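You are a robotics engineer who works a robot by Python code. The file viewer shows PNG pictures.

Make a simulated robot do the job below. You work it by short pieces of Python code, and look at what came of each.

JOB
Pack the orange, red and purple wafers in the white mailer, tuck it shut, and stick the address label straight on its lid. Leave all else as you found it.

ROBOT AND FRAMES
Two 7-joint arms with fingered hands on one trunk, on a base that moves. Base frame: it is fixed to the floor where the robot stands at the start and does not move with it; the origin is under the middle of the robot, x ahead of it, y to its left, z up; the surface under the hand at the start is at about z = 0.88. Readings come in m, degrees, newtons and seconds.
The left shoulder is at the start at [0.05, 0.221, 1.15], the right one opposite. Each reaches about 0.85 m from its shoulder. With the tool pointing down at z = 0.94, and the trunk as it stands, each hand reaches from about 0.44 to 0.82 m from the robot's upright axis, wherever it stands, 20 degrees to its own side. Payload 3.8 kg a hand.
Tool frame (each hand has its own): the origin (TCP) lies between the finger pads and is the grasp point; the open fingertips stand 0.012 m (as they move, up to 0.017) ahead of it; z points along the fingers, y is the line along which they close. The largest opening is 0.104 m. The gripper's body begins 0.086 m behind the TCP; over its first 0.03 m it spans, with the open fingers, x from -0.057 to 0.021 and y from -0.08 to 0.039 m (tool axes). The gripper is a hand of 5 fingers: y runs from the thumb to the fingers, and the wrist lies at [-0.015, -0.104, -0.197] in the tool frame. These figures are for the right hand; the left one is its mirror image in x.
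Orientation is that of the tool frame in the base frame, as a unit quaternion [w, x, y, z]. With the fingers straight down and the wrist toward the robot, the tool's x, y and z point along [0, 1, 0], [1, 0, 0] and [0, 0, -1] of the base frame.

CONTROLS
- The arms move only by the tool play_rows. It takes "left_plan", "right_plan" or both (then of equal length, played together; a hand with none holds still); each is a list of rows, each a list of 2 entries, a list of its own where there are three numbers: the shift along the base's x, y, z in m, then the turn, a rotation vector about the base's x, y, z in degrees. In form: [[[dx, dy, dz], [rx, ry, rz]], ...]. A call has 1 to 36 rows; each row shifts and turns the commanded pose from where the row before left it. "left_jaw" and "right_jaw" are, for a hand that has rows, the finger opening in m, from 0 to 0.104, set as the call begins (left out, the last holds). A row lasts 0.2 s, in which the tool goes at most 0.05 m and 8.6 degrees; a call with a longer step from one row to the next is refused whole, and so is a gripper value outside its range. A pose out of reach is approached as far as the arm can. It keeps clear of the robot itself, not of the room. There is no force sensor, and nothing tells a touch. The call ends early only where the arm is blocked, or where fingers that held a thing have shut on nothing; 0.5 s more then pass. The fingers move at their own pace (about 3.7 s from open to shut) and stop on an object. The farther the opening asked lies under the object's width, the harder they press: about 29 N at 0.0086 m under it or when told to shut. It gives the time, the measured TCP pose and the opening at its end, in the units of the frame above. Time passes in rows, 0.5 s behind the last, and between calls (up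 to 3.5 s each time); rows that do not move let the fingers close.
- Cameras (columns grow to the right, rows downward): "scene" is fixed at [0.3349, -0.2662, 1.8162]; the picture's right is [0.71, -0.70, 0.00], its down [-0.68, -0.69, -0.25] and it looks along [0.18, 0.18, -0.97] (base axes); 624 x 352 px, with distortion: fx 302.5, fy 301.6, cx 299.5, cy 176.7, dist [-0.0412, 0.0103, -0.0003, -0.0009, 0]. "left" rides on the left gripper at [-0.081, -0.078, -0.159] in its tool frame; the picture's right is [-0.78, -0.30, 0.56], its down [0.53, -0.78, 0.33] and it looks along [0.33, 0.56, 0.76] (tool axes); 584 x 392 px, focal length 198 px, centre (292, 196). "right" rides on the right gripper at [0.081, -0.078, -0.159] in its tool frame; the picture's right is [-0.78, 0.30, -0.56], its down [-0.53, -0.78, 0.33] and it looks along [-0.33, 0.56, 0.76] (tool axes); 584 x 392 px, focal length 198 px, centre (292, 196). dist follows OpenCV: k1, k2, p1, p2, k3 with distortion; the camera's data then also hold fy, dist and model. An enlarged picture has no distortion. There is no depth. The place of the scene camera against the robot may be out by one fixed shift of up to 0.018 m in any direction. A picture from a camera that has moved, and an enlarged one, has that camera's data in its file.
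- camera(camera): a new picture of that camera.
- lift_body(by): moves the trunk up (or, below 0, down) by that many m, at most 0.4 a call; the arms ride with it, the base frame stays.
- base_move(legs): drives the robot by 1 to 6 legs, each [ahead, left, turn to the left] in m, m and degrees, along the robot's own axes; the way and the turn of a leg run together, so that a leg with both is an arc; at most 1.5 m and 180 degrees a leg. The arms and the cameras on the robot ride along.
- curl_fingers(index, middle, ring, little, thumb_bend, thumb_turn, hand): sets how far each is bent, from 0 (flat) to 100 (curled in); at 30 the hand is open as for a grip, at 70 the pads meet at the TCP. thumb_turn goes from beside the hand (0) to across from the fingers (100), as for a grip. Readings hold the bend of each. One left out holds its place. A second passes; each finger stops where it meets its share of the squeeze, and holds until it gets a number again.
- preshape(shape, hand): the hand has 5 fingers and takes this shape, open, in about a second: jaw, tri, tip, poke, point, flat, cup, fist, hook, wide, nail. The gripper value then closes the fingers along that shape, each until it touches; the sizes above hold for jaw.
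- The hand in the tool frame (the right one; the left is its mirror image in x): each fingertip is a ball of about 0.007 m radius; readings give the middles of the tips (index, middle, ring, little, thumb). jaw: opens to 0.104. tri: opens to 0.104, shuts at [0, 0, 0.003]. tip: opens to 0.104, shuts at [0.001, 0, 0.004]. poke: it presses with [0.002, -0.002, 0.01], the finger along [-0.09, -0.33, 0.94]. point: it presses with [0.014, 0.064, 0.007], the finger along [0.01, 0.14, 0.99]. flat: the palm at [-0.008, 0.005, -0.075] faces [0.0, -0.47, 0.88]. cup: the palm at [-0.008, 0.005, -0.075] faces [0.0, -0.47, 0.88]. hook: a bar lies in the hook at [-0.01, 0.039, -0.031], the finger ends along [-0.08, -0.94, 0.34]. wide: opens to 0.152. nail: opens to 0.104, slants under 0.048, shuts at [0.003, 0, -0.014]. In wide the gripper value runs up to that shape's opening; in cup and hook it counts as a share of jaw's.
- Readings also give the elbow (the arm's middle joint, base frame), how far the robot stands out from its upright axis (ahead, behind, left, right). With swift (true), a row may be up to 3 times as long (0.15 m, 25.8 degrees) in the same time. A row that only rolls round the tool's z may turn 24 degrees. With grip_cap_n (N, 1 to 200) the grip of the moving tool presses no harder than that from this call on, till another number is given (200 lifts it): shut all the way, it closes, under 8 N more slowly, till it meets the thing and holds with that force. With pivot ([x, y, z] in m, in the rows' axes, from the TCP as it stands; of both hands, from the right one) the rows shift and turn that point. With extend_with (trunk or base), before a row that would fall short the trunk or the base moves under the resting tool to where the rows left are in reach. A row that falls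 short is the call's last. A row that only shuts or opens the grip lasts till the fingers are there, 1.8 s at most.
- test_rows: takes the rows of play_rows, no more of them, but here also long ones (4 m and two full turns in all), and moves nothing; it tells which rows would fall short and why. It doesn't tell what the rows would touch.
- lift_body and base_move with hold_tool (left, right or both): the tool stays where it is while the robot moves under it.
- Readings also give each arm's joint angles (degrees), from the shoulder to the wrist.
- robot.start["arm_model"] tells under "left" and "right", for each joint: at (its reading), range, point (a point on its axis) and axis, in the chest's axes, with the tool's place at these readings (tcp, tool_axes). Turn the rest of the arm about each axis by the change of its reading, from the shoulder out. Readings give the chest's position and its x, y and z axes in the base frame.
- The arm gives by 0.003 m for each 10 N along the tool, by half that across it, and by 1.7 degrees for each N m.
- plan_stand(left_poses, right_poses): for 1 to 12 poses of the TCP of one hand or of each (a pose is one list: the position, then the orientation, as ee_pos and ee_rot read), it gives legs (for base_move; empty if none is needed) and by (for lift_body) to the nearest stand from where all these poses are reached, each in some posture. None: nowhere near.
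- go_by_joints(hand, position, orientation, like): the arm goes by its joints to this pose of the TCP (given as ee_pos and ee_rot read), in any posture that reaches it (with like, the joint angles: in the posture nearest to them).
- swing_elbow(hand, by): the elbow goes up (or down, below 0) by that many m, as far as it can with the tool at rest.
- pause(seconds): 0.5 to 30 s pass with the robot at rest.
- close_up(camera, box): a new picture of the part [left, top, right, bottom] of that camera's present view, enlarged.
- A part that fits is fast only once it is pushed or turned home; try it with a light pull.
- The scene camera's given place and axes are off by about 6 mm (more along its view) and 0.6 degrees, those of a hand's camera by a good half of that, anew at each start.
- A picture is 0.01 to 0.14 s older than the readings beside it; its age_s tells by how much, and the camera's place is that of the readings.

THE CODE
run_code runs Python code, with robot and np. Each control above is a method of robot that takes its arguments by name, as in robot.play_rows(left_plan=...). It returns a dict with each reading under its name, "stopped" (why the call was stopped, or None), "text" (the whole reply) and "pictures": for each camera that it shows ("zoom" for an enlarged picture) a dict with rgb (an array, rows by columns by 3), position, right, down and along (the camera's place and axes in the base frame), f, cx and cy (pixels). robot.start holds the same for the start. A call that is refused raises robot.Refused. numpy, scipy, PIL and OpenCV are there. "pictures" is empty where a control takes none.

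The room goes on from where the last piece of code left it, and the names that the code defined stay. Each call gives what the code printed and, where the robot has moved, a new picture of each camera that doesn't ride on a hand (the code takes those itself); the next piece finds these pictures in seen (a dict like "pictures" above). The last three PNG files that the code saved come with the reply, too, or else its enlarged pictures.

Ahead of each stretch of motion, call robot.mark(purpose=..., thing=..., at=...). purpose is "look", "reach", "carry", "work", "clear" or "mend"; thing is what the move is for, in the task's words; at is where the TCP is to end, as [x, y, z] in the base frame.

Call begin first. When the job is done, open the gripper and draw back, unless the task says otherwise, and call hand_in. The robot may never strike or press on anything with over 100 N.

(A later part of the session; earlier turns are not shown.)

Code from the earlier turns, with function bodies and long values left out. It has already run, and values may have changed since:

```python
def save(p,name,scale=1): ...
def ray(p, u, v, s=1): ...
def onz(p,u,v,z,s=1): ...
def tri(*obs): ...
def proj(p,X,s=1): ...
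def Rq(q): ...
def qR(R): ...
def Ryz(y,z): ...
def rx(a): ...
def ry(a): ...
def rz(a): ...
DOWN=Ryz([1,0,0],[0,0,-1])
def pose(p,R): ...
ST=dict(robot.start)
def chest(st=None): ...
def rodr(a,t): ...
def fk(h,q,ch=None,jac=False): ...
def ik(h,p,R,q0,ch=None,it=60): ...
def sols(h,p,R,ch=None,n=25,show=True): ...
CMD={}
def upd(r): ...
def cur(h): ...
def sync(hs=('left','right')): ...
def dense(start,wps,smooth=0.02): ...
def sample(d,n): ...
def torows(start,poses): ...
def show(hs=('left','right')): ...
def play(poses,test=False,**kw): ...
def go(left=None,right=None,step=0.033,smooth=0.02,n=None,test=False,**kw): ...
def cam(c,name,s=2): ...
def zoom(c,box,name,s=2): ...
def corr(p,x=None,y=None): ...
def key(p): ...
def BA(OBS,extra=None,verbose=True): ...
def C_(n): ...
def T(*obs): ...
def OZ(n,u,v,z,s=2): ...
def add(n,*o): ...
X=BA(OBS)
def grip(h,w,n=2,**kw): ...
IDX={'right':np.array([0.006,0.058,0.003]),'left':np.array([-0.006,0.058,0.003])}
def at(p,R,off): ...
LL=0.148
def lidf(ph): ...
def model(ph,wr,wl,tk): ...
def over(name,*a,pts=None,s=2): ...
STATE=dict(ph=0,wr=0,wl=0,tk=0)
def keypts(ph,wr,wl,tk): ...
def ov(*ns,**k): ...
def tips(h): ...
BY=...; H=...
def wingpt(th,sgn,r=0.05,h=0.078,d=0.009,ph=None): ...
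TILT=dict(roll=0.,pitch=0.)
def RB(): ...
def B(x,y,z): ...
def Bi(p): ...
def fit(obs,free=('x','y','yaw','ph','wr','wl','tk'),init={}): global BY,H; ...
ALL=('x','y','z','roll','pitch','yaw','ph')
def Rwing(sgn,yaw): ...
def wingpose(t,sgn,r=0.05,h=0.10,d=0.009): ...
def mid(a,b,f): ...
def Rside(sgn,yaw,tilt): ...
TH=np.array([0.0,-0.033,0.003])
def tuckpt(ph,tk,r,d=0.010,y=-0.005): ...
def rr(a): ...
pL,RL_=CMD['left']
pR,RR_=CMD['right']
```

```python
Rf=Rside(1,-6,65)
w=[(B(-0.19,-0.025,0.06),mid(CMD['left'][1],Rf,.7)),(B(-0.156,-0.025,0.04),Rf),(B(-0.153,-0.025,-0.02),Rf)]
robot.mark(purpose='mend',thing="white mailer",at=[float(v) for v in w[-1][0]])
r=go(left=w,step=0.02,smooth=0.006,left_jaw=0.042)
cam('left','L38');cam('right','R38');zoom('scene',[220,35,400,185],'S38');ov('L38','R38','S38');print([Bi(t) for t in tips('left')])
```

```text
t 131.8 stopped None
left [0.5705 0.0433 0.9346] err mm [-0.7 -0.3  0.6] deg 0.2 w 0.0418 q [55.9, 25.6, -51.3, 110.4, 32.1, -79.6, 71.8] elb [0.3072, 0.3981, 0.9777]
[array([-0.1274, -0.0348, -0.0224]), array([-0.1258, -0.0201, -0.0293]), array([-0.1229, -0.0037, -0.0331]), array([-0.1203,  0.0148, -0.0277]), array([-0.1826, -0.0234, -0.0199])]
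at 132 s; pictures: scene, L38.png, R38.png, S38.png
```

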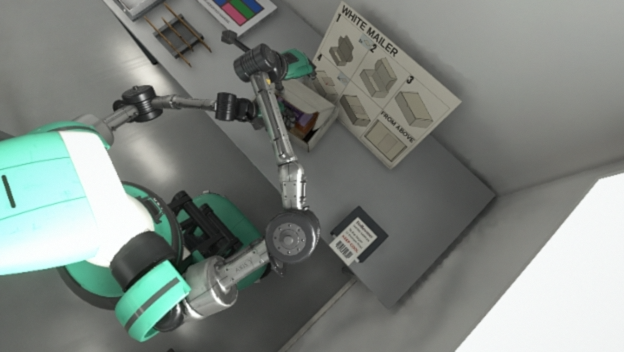

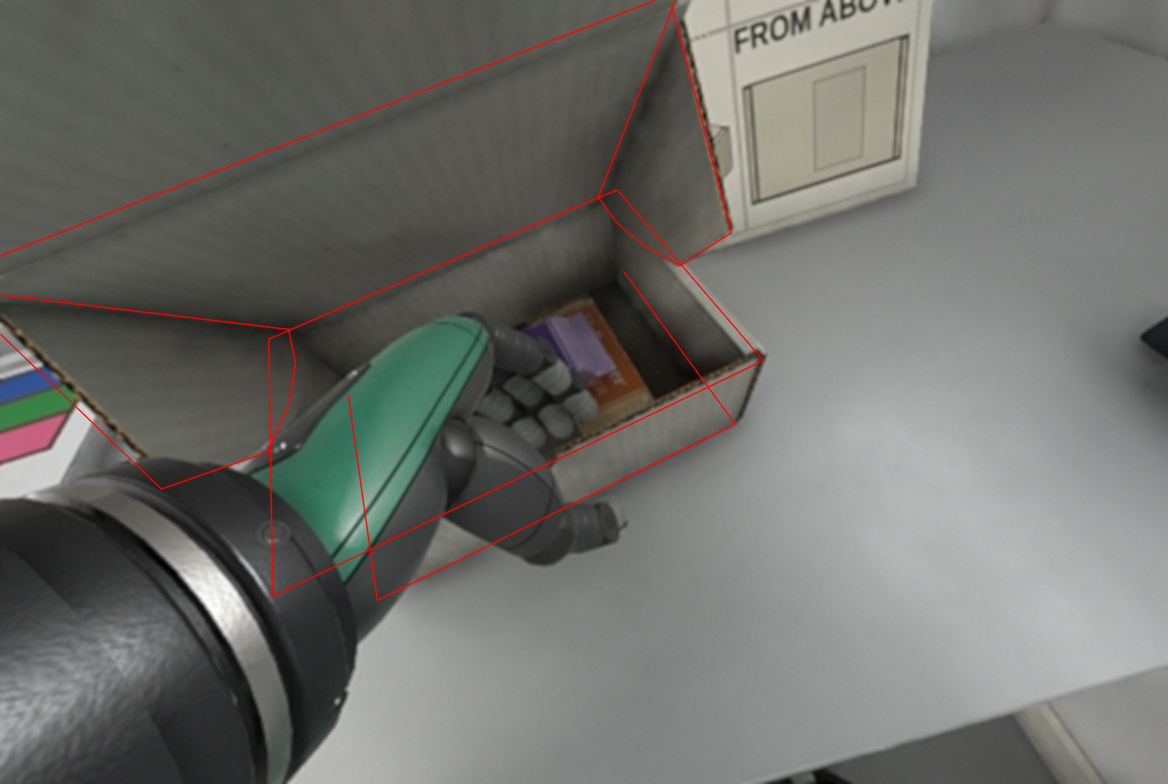

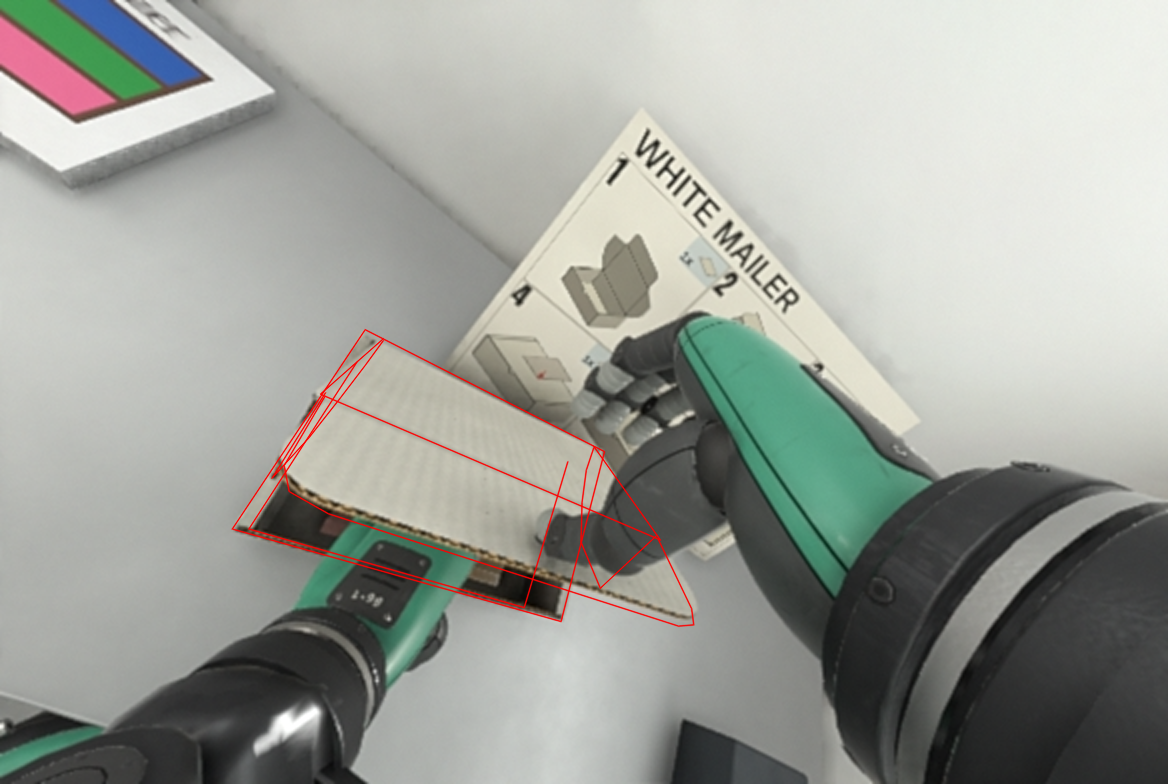

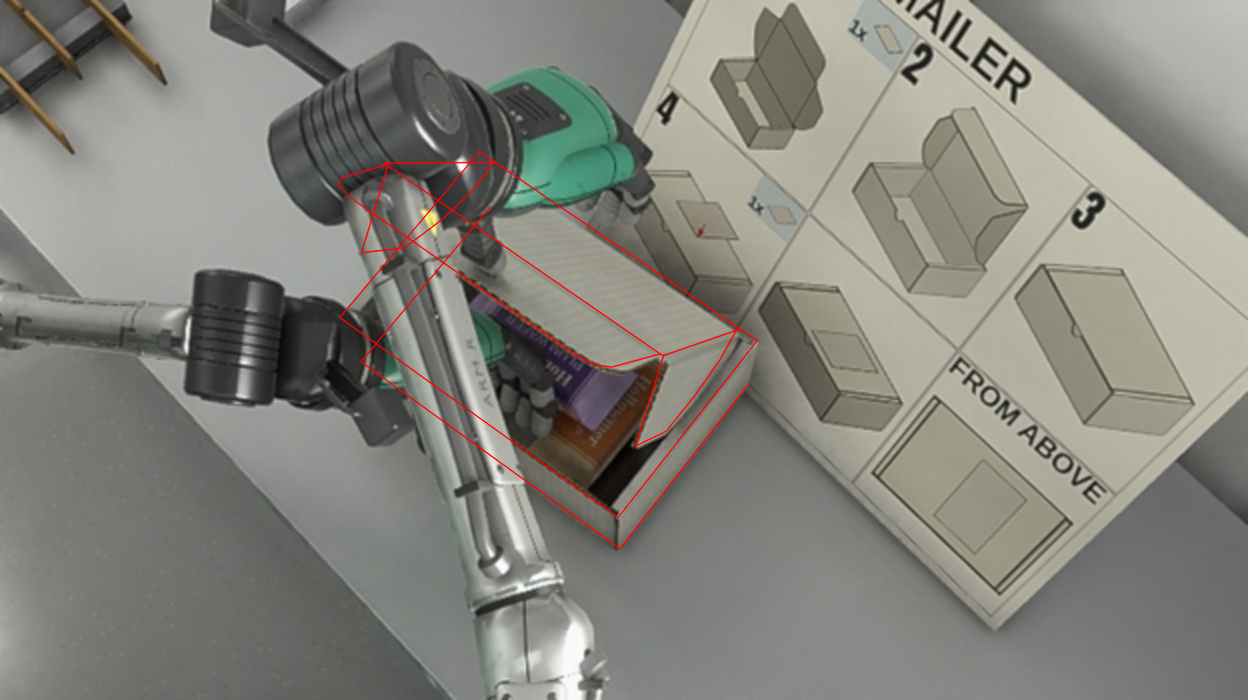

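```python
Ha,BYa,Ta=H.copy(),BY,dict(TILT)
pl=Bi(CMD['left'][0]);Rl=rz(BY).inv()*CMD['left'][1]
pt=Bi(CMD['right'][0]+CMD['right'][1].apply(TH));RTa=CMD['right'][1]
r=go(left=[(CMD['left'][0]+[-0.005,0,0],CMD['left'][1])],right=[(CMD['right'][0]+[-0.005,0,0],RTa)],n=7,left_jaw=0.0,grip_cap_n=15)
print(ST['left_fingertips'])
Hb=np.array([0.627,0.072,0.956]);Ls=[];Rs_=[]
for f in (0.5-0.5*np.cos(np.linspace(0,np.pi,13)[1:]))*0.94+0.06:
    H=Ha+(Hb-Ha)*f;BY=BYa*(1-f)-1.0*f;TILT.update({k:v*(1-f) for k,v in Ta.items()})
    Ls.append((B(*pl)-[0,0,0.002*f],rz(BY)*Rl));Rs_.append(at(B(*pt),mid(RTa,DOWN,f),TH))
robot.mark(purpose='mend',thing="white mailer",at=[float(v) for v in Ls[-1][0]])
r=play(dict(left=Ls,right=Rs_))
cam('left','L39');cam('right','R39');zoom('scene',[200,35,380,185],'S39');ov('L39','R39','S39')
```

```text
t 134.7 stopped None
left [0.5664 0.0436 0.9353] err mm [ 0.2 -0.   1.3] deg 0.3 w 0.0015 q [55.4, 26.0, -51.4, 111.5, 31.9, -79.8, 72.1] elb [0.3029, 0.3988, 0.9773]
right [0.6219 0.0682 1.1189] err mm [-0.2 -0.6  2.5] deg 0.2 w 0.0501 q [114.8, 21.1, -83.9, 84.1, 72.4, -85.1, 59.9] elb [0.3591, -0.2292, 1.2358]
[[-0.0052, 0.0045, 0.0029], [0.0118, 0.003, 0.0036], [0.0267, 0.0015, 0.0013], [0.0426, 0.0031, -0.0116], [-0.0009, -0.009, 0.0012]]
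t 137.6 stopped None
left [0.4739 0.0503 0.9345] err mm [0.3 0.6 0.5] deg 0.5 w 0.0015 q [49.1, 34.6, -51.1, 129.4, 35.5, -81.0, 71.5] elb [0.2726, 0.4373, 0.9677]
right [0.5448 0.0698 1.1199] err mm [-0.6  1.   3.7] deg 0.4 w 0.0495 q [117.3, 26.2, -82.9, 101.5, 74.5, -92.3, 73.6] elb [0.3494, -0.2532, 1.2442]
at 138 s; pictures: scene, L39.png, R39.png, S39.png
```

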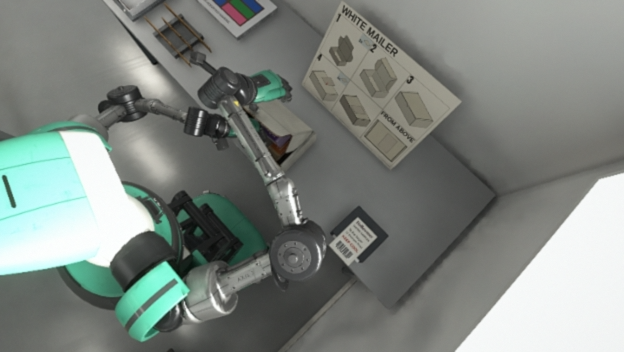

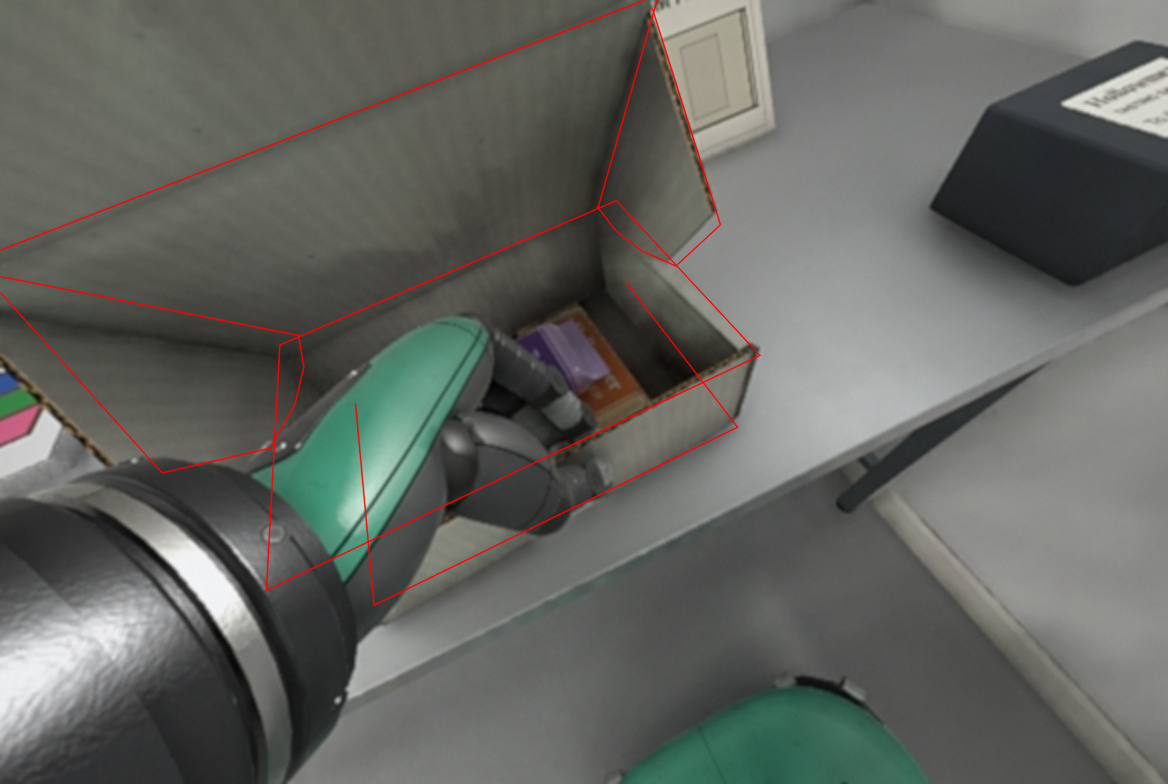

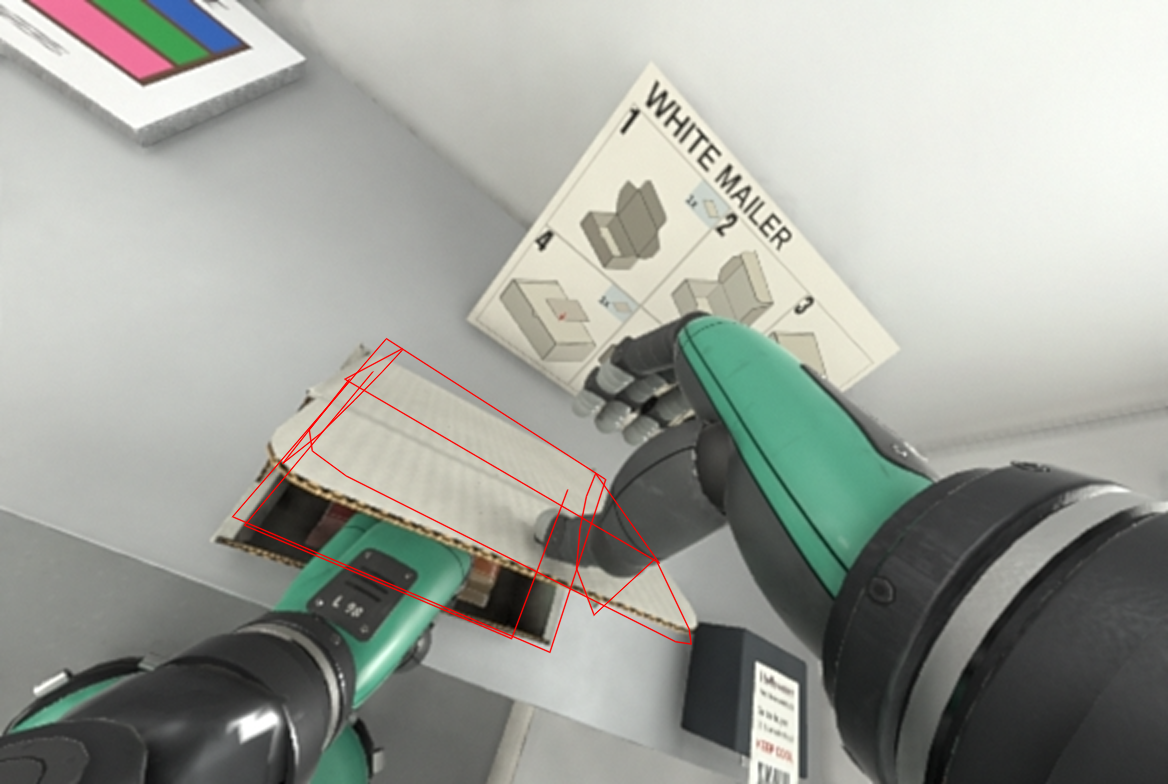

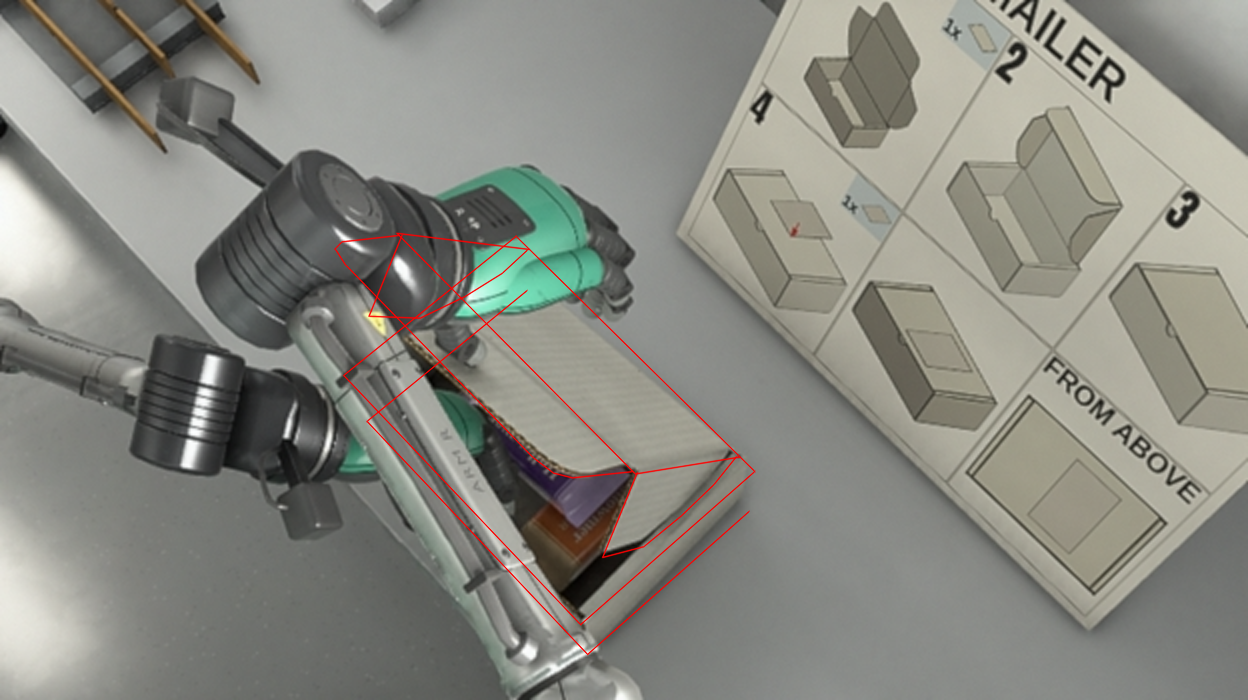

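```python
fit([('FLt','R39',210,539),('FRt','R39',548,646),('BLt','R39',359,344),('lidL','R39',308,390),('FRt','L39',757,347),('FRb','L39',738,415),('BRt','S39',752,472),('lidR','S39',632,466),('wRt','S39',603,549),('tL-tR','R39',340,500),('tL-tR','R39',640,611),('wRt','L39',715,210)],free=ALL+('wr','tk'))
print([Bi(t) for t in tips('right')])
robot.mark(purpose='clear',thing="white mailer",at=[float(v) for v in B(-0.19,0,0.04)])
grip('left',0.042,1)
Rf=CMD['left'][1];Rs=Rside(1,-30,35)
w=[(B(-0.157,-0.025,0.035),Rf),(B(-0.19,0.03,0.05),Rf),(B(-0.18,0.16,0.05),mid(Rf,Rs,.5)),(B(-0.10,0.21,0.04),Rs),at(B(0.025,0.14,0.02),Rs,IDX['left']),at(B(0.02,0.085,-0.015),Rs,IDX['left'])]
robot.mark(purpose='reach',thing="white mailer's back corner",at=[float(v) for v in w[-1][0]])
r=go(left=w[:3],step=0.028,smooth=0.008)
if r: r=go(left=w[3:],step=0.025,smooth=0.008,left_jaw=0.104)
cam('left','L40');cam('right','R40');zoom('scene',[200,35,380,185],'S40');ov('L40','R40','S40')
```

```text
{'x': 620.7, 'y': 83.2, 'z': 957.8, 'roll': -0.8, 'pitch': 0.1, 'yaw': 3.2, 'ph': 36.6, 'wr': 82.3, 'wl': 84.9, 'tk': 1.5} [ 1.9  3.8  1.2  0.8  0.4  3.2 11.7  2.7  0.7  1.   1.   0.7]
[array([-0.0443, -0.0084,  0.1579]), array([-0.0456, -0.0235,  0.1573]), array([-0.0461, -0.0413,  0.1607]), array([-0.0444, -0.0551,  0.1732]), array([-0.1101, -0.0085,  0.1591])]
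t 139.1 None [[-0.0057, 0.0273, 0.0039], [0.0107, 0.028, 0.0043], [0.0272, 0.0268, 0.0], [0.0427, 0.0298, -0.0119], [-0.0001, -0.0291, 0.0044]] [54.0, 54.0, 54.0, 54.0, 55.0, 100.0]
left [0.4741 0.0504 0.9342] err mm [0.5 0.7 0.2] deg 0.5 w 0.0383 q [49.1, 34.5, -51.1, 129.3, 35.5, -81.0, 71.5] elb [0.2726, 0.4373, 0.9677]
t 142.1 stopped None
left [0.431  0.2343 1.0063] err mm [-1.1  0.6  0.4] deg 0.2 w 0.0391 q [6.2, 63.3, 11.3, 133.3, 93.1, -66.2, 34.7] elb [0.1181, 0.5546, 1.0236]
t 145.0 stopped None
left [0.5852 0.1998 0.9398] err mm [-1.6 -0.6  1.4] deg 0.1 w 0.0991 q [43.2, 36.6, -21.7, 83.8, 97.8, -72.9, 6.6] elb [0.2536, 0.4542, 0.9675]
at 145 s; pictures: scene, L40.png, R40.png, S40.png
```

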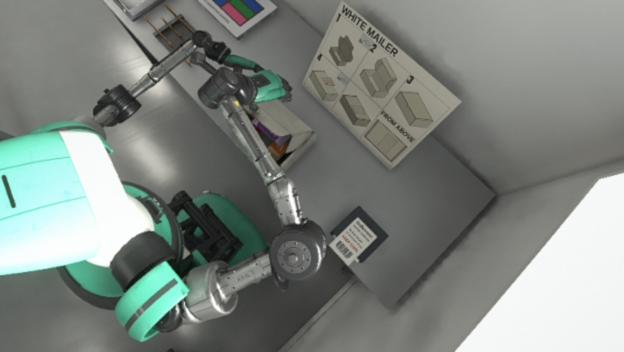

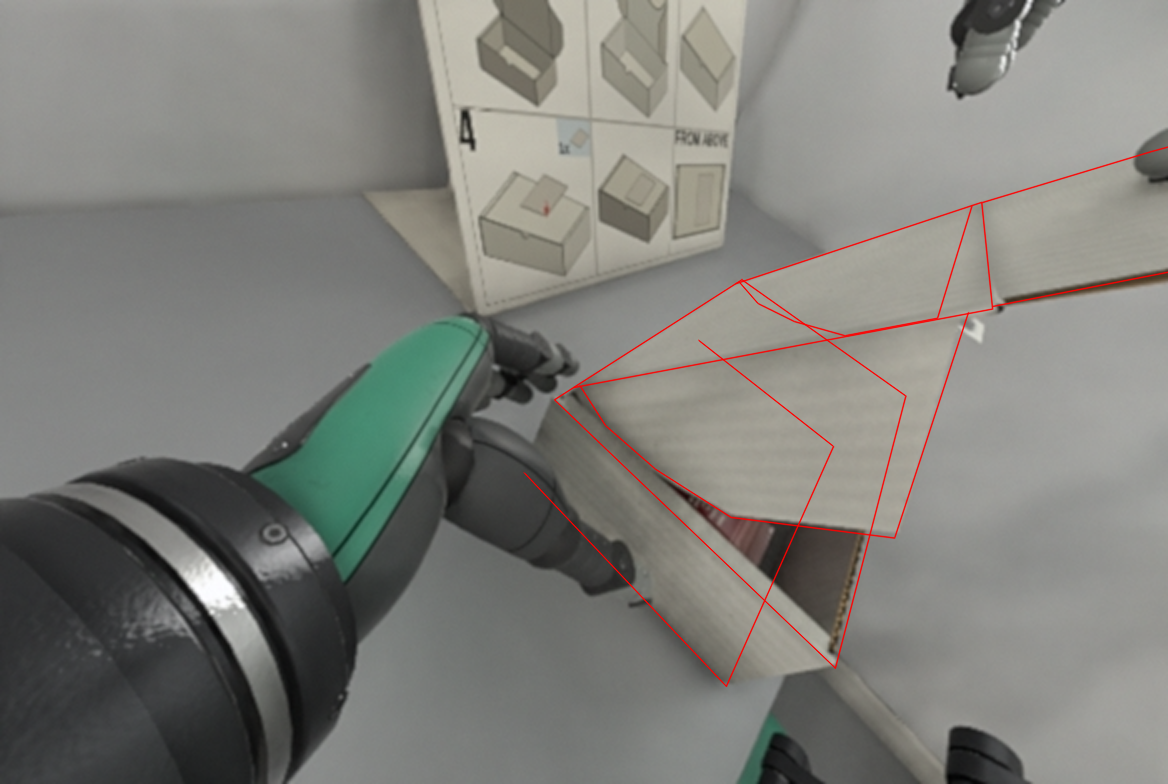

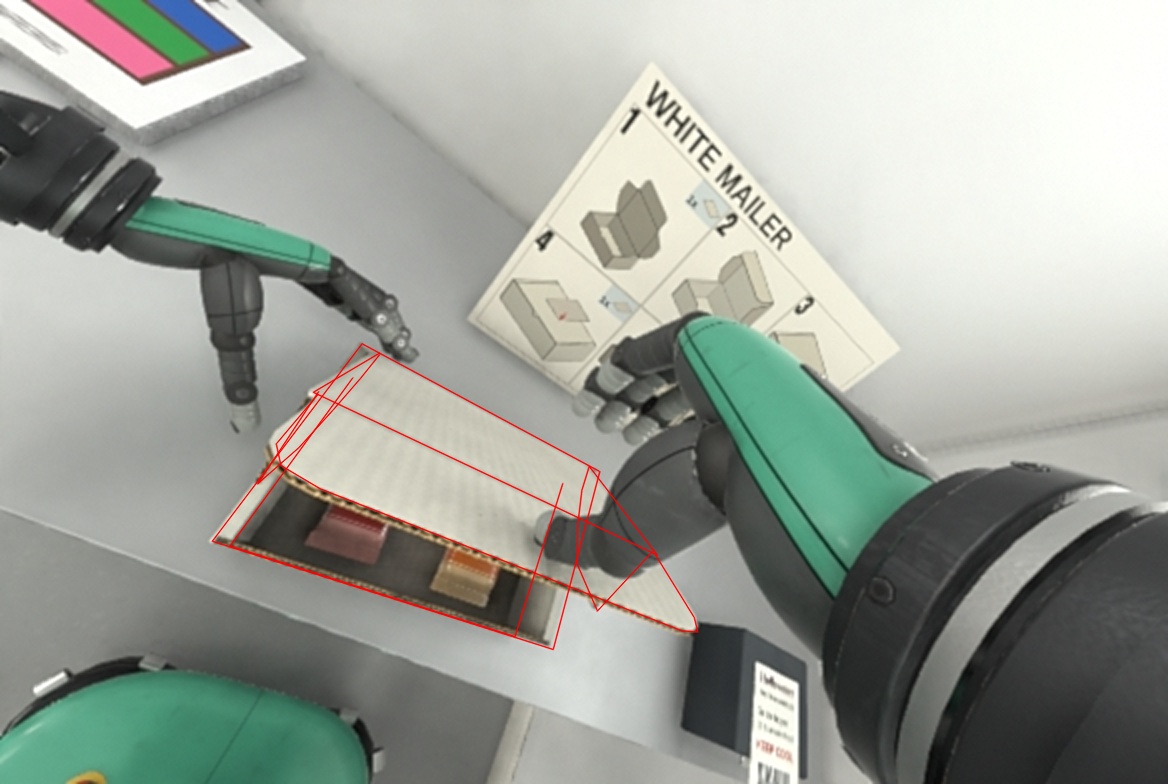

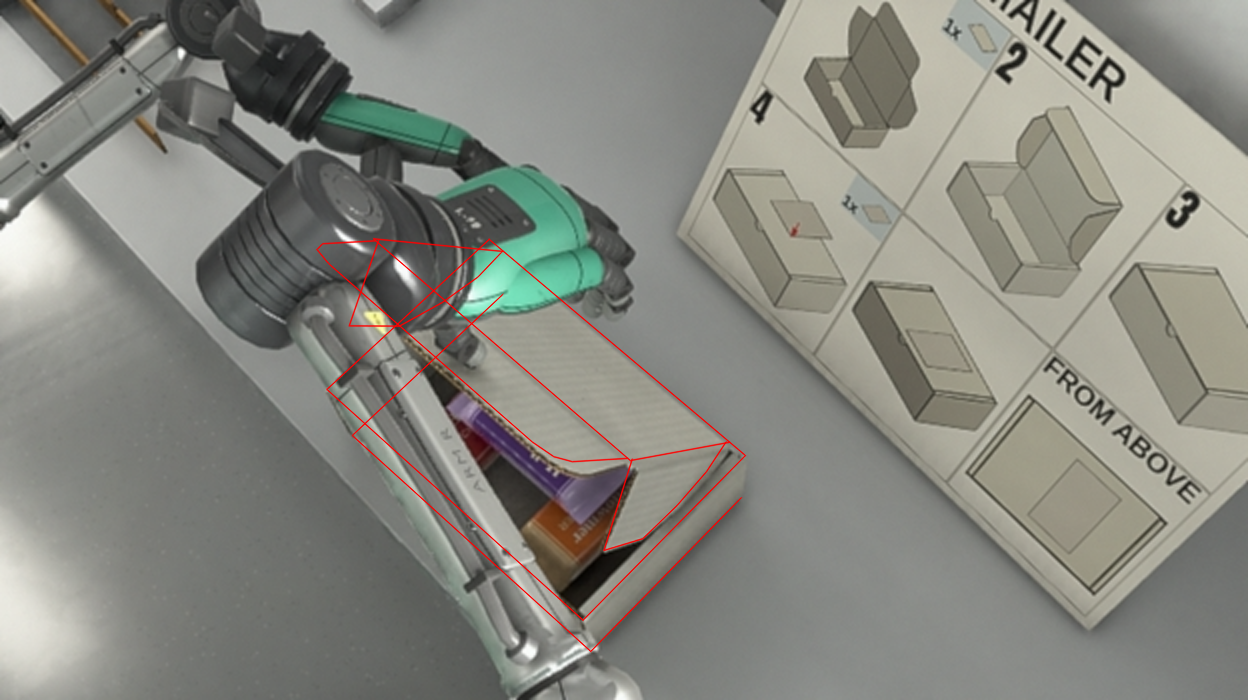

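```python
fit([('FLt','R40',210,540),('FRt','R40',548,646),('BLt','R40',359,345),('lidL','R40',308,390),('FLt','L40',837,667),('FLb','L40',727,685),('BLt','L40',553,400),('lidL','L40',998,307),('wLt','L40',894,536),('wLl','L40',736,518),('lidR','S40',632,466),('wRt','S40',603,549),('tL-tR','R40',340,500),('tL-tR','R40',640,611)],free=('x','y','z','yaw','ph','wl','wr','tk'))
print([Bi(t) for t in tips('right')],[Bi(t) for t in tips('left')])
TH2=np.array([0.0,-0.048,0.003]);RT=rz(BY)*DOWN;YT=Bi(tips('right')[4])[1]
Rs=Rside(1,-30,35)
eR=cur('right')[0]-CMD['right'][0]
n=11;Rs_=[]
for i,f in enumerate(0.5-0.5*np.cos(np.linspace(0.3,np.pi,n+1)[1:])):
    ph=STATE['ph']+(68-STATE['ph'])*f
    Rs_.append(at(tuckpt(ph,2,0.047,0.009,YT)-eR*.7,mid(CMD['right'][1],RT,f),TH+(TH2-TH)*min(1,(i+1)/5)))
Ls=sample(dense(CMD['left'],[at(B(0.011,0.072,-0.016),Rs,IDX['left'])]),n)
robot.mark(purpose='work',thing="mailer's lid",at=[float(v) for v in Rs_[-1][0]])
r=play(dict(left=Ls,right=Rs_),right_jaw=0.08)
STATE.update(ph=68,tk=2,wl=88,wr=88)
cam('left','L41');cam('right','R41');zoom('scene',[200,35,380,185],'S41');ov('L41','R41','S41')
```

```text
{'x': 621.0, 'y': 84.5, 'z': 956.6, 'roll': 0.0, 'pitch': 0.0, 'yaw': 3.4, 'ph': 36.7, 'wr': 83.5, 'wl': 86.2, 'tk': 1.2} [0.8 1.7 1.4 1.5 0.7 1.2 0.8 0.6 0.5 1.7 1.4 0.4 0.9 0.9]
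[array([-0.0443, -0.0072,  0.159 ]), array([-0.0456, -0.0223,  0.1587]), array([-0.0462, -0.04  ,  0.1623]), array([-0.0445, -0.0537,  0.175 ]), array([-0.1099, -0.0076,  0.1597])] [array([ 0.0184,  0.0838, -0.0136]), array([ 0.0234,  0.0906, -0.0274]), array([ 0.0308,  0.1005, -0.0399]), array([ 0.0408,  0.1233, -0.0419]), array([-0.0814,  0.1462, -0.0179])]
t 147.9 stopped None
left [0.5786 0.1871 0.9371] err mm [ 0.2 -1.1 -0.3] deg 0.1 w 0.0991 q [41.8, 36.6, -22.0, 86.8, 97.0, -71.4, 8.4] elb [0.2496, 0.4543, 0.9647]
right [0.4914 0.0684 1.041 ] err mm [-0.3 -0.   3.9] deg 0.2 w 0.0815 q [111.9, 31.5, -87.2, 118.7, 68.6, -89.2, 83.9] elb [0.3463, -0.2777, 1.2125]
at 148 s; pictures: scene, L41.png, R41.png, S41.png
```

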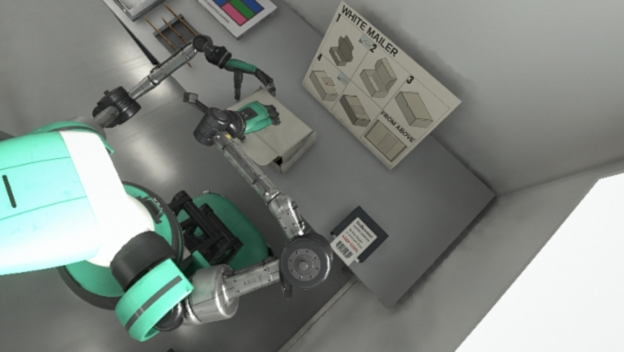

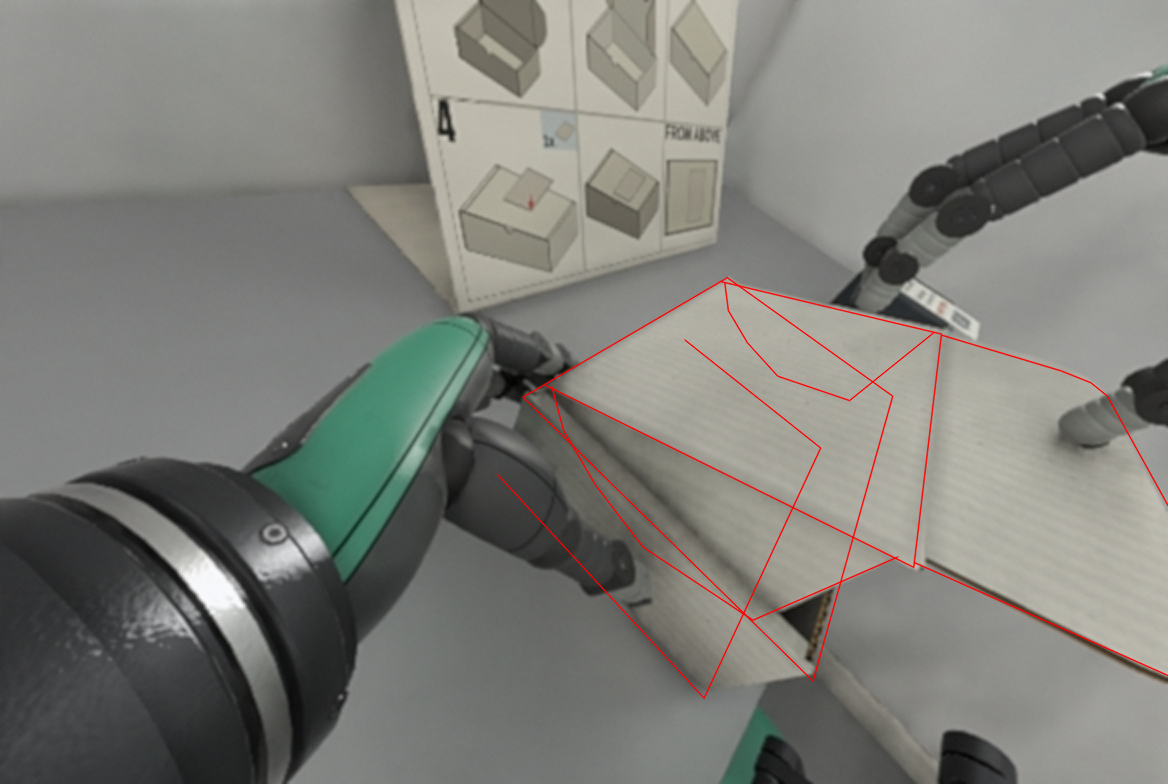

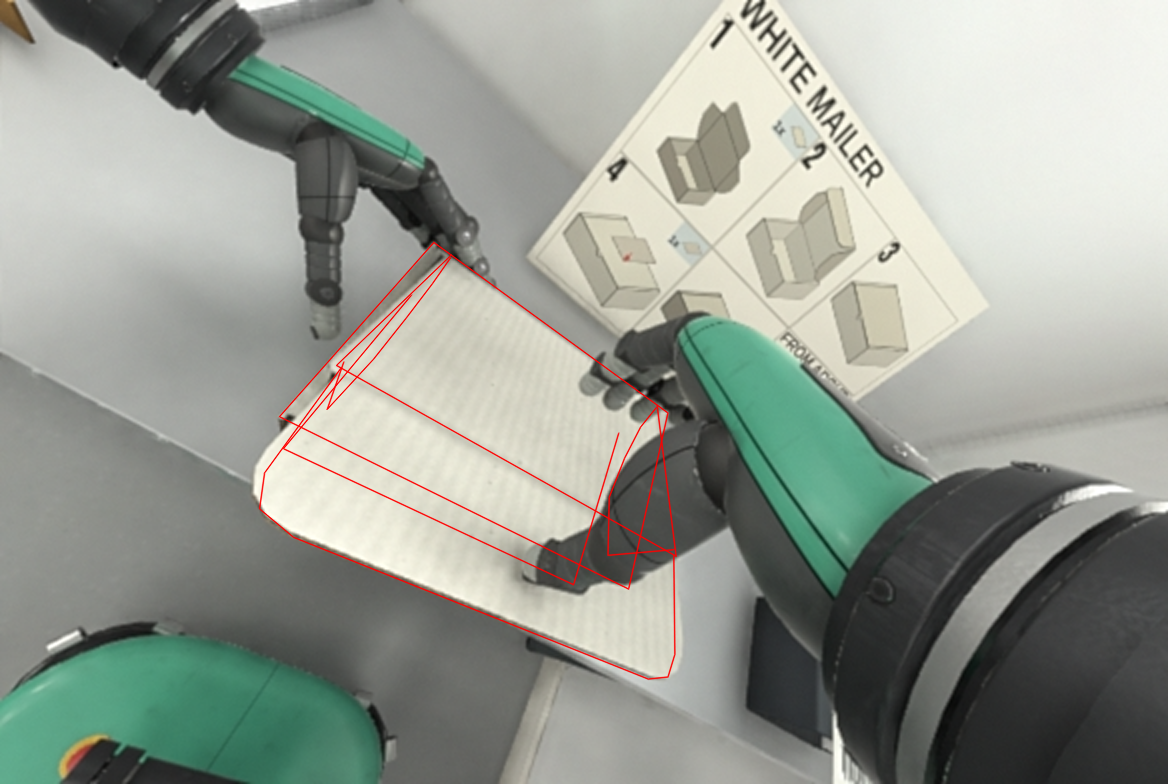

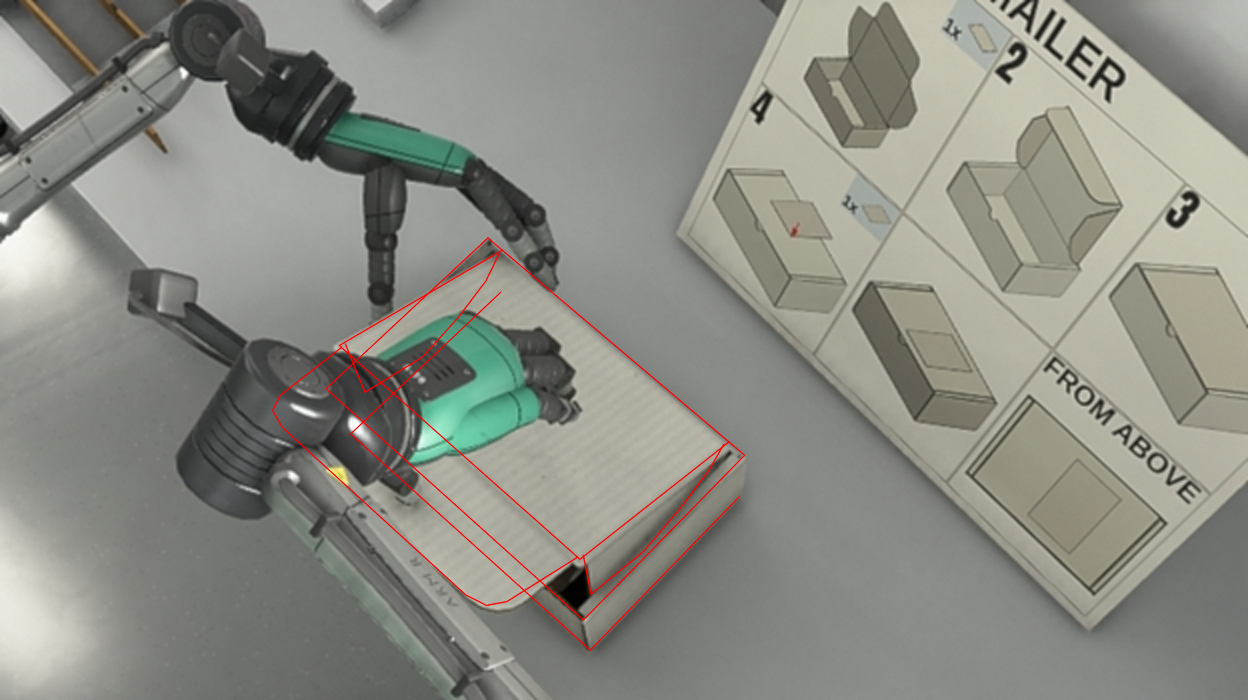

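```python
from scipy.optimize import brentq
E=np.array([-0.1535,0,0.0]);FT=np.array([-0.011,0.047,0.0045])
def ph_of(tk):
    def f(ph):
        u,n=lidf(ph);a,m=lidf(ph+tk);return (LL*u-E)@m-0.0015
    return brentq(f,72,93)
def wedge(ph,tk,r,gap=0.0085,th=TH2,ft=FT,d=0.009):
    p=tuckpt(ph,tk,r,d,YT);u,n=lidf(ph)
    def f(t):
        R=rz(BY)*ry(-t)*DOWN;return Bi(p+R.apply(ft-th))@n-gap
    t=brentq(f,-40,55);return at(p,rz(BY)*ry(-t)*DOWN,th),t
for tk in range(0,81,10):
    ph=ph_of(tk);(p,R),t=wedge(ph,tk,0.055-0.007*np.radians(tk)*.6);print(tk,round(ph,1),round(t,1),Bi(p+R.apply(TH2)),Bi(p+R.apply(FT)))
eR=np.array([0,0,0.0035])
def fix(w): return (w[0]-eR,w[1])
w=[fix(at(tuckpt(ph,1,r,0.009,YT),RT,TH2)) for ph,r in [(76,0.051),(84,0.054)]]+[fix(wedge(ph_of(tk),tk,0.055-0.007*np.radians(tk)*.6)[0]) for tk in range(0,81,10)]
go(right=w+[fix(wedge(70,94,0.046)[0]),fix(wedge(58,108,0.044)[0]),fix(wedge(72,106,0.044)[0])],step=0.01,smooth=0.002,test=True)
robot.mark(purpose='work',thing="mailer's front flap",at=[float(v) for v in w[-1][0]])
r=go(right=w[:7],step=0.012,smooth=0.002)
STATE.update(ph=ph_of(40),tk=40)
cam('left','L42');cam('right','R42');zoom('scene',[200,35,380,185],'S42');ov('L42','R42','S42');print([Bi(t) for t in tips('right')],ST['right_bend'])
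```

```text
0 89.4 0.0 [-0.2029 -0.0076  0.011 ] [-0.1079 -0.0186  0.0096]
10 89.1 5.4 [-0.203  -0.0076  0.0027] [-0.1083 -0.0186  0.0103]
20 88.7 10.7 [-0.2016 -0.0076 -0.0051] [-0.1079 -0.0186  0.011 ]
30 88.2 15.7 [-0.1987 -0.0076 -0.0123] [-0.1068 -0.0186  0.0119]
40 87.6 20.2 [-0.1946 -0.0076 -0.0184] [-0.1049 -0.0186  0.0129]
50 86.8 24.0 [-0.1895 -0.0076 -0.023 ] [-0.102  -0.0186  0.0142]
60 85.6 26.7 [-0.1836 -0.0076 -0.0253] [-0.0981 -0.0186  0.0161]
70 83.7 28.0 [-0.1773 -0.0076 -0.0244] [-0.0927 -0.0186  0.0188]
80 80.0 26.5 [-0.171  -0.0076 -0.0174] [-0.0853 -0.0186  0.0237]
TEST every row is in reach
right fingertips at the last pose, as now bent (base frame): [[0.559, 0.079, 0.984], [0.561, 0.063, 0.985], [0.562, 0.046, 0.989], [0.559, 0.031, 1.003], [0.47, 0.068, 0.958]]
t 151.5 stopped None
right [0.469  0.0688 0.9579] err mm [-2.1  0.8  3.8] deg 0.4 w 0.0808 q [105.6, 30.7, -104.0, 135.4, 32.2, -92.3, 105.7] elb [0.3565, -0.2745, 1.177]
[array([-0.1063, -0.0012,  0.0119]), array([-0.1071, -0.0175,  0.0133]), array([-0.1081, -0.0354,  0.017 ]), array([-0.1128, -0.0493,  0.0311]), array([-0.1958, -0.0067, -0.0174])] [39.0, 39.0, 39.0, 39.0, 39.0, 99.0]
at 151 s; pictures: scene, L42.png, R42.png, S42.png
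```

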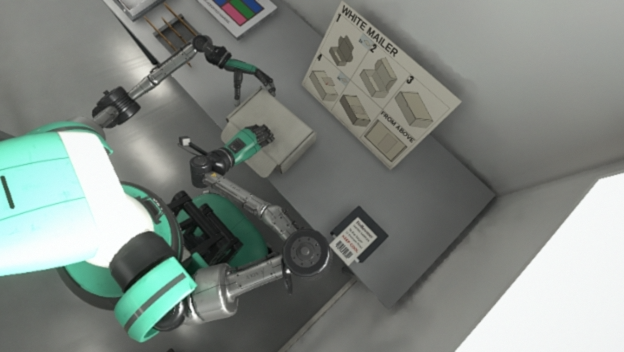

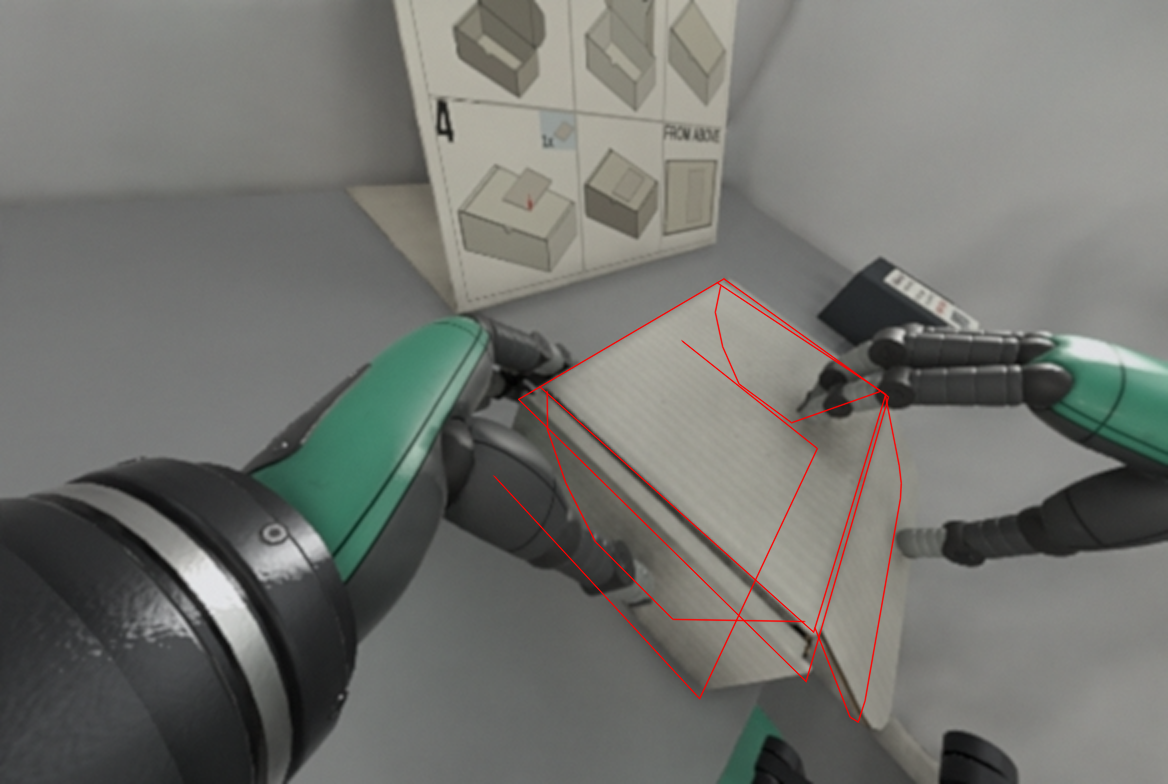

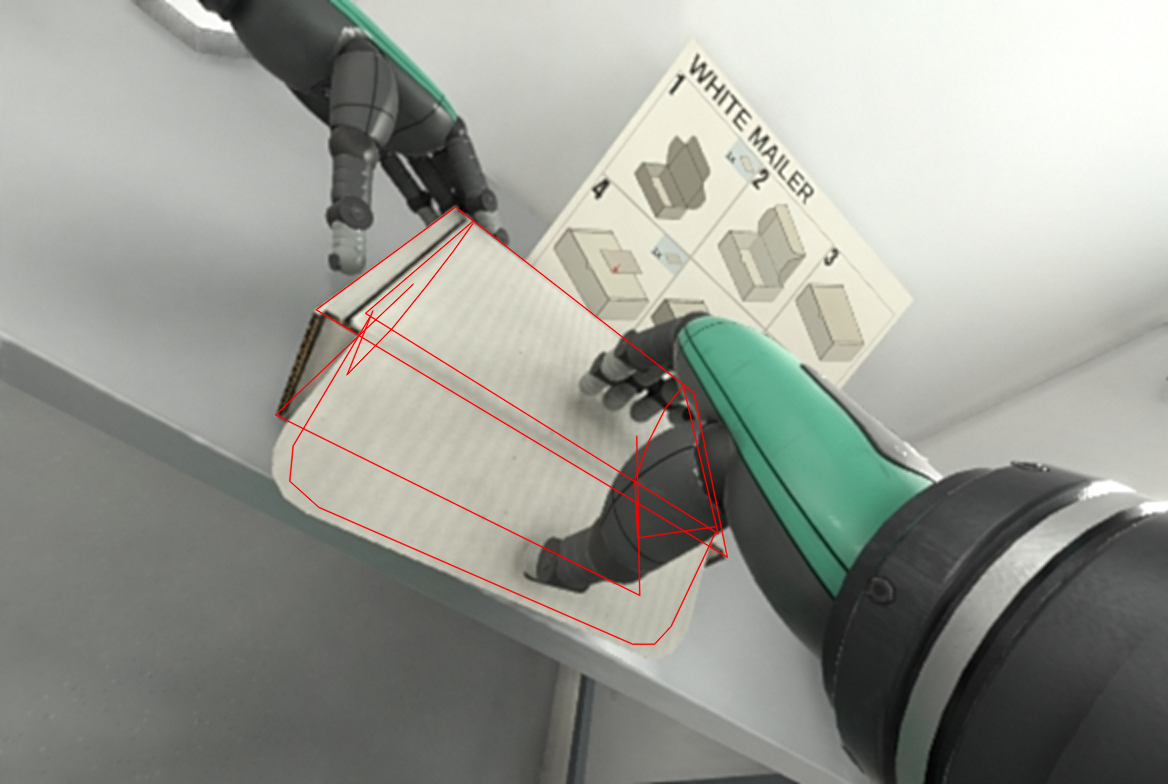

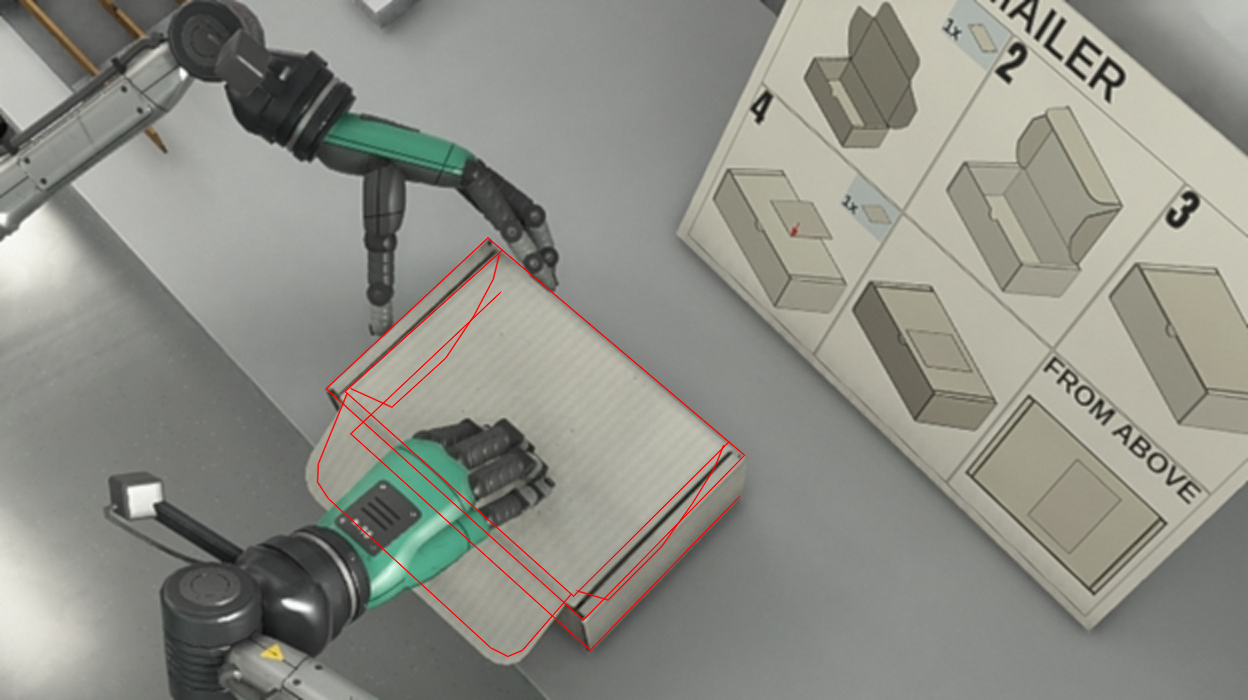

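```python
zoom('left',[365,285,465,375],'L42a');zoom('right',[125,130,225,255],'R42a');zoom('scene',[262,145,300,182],'S42a')
```

```text
at 151 s; pictures: L42a.png, R42a.png, S42a.png
```

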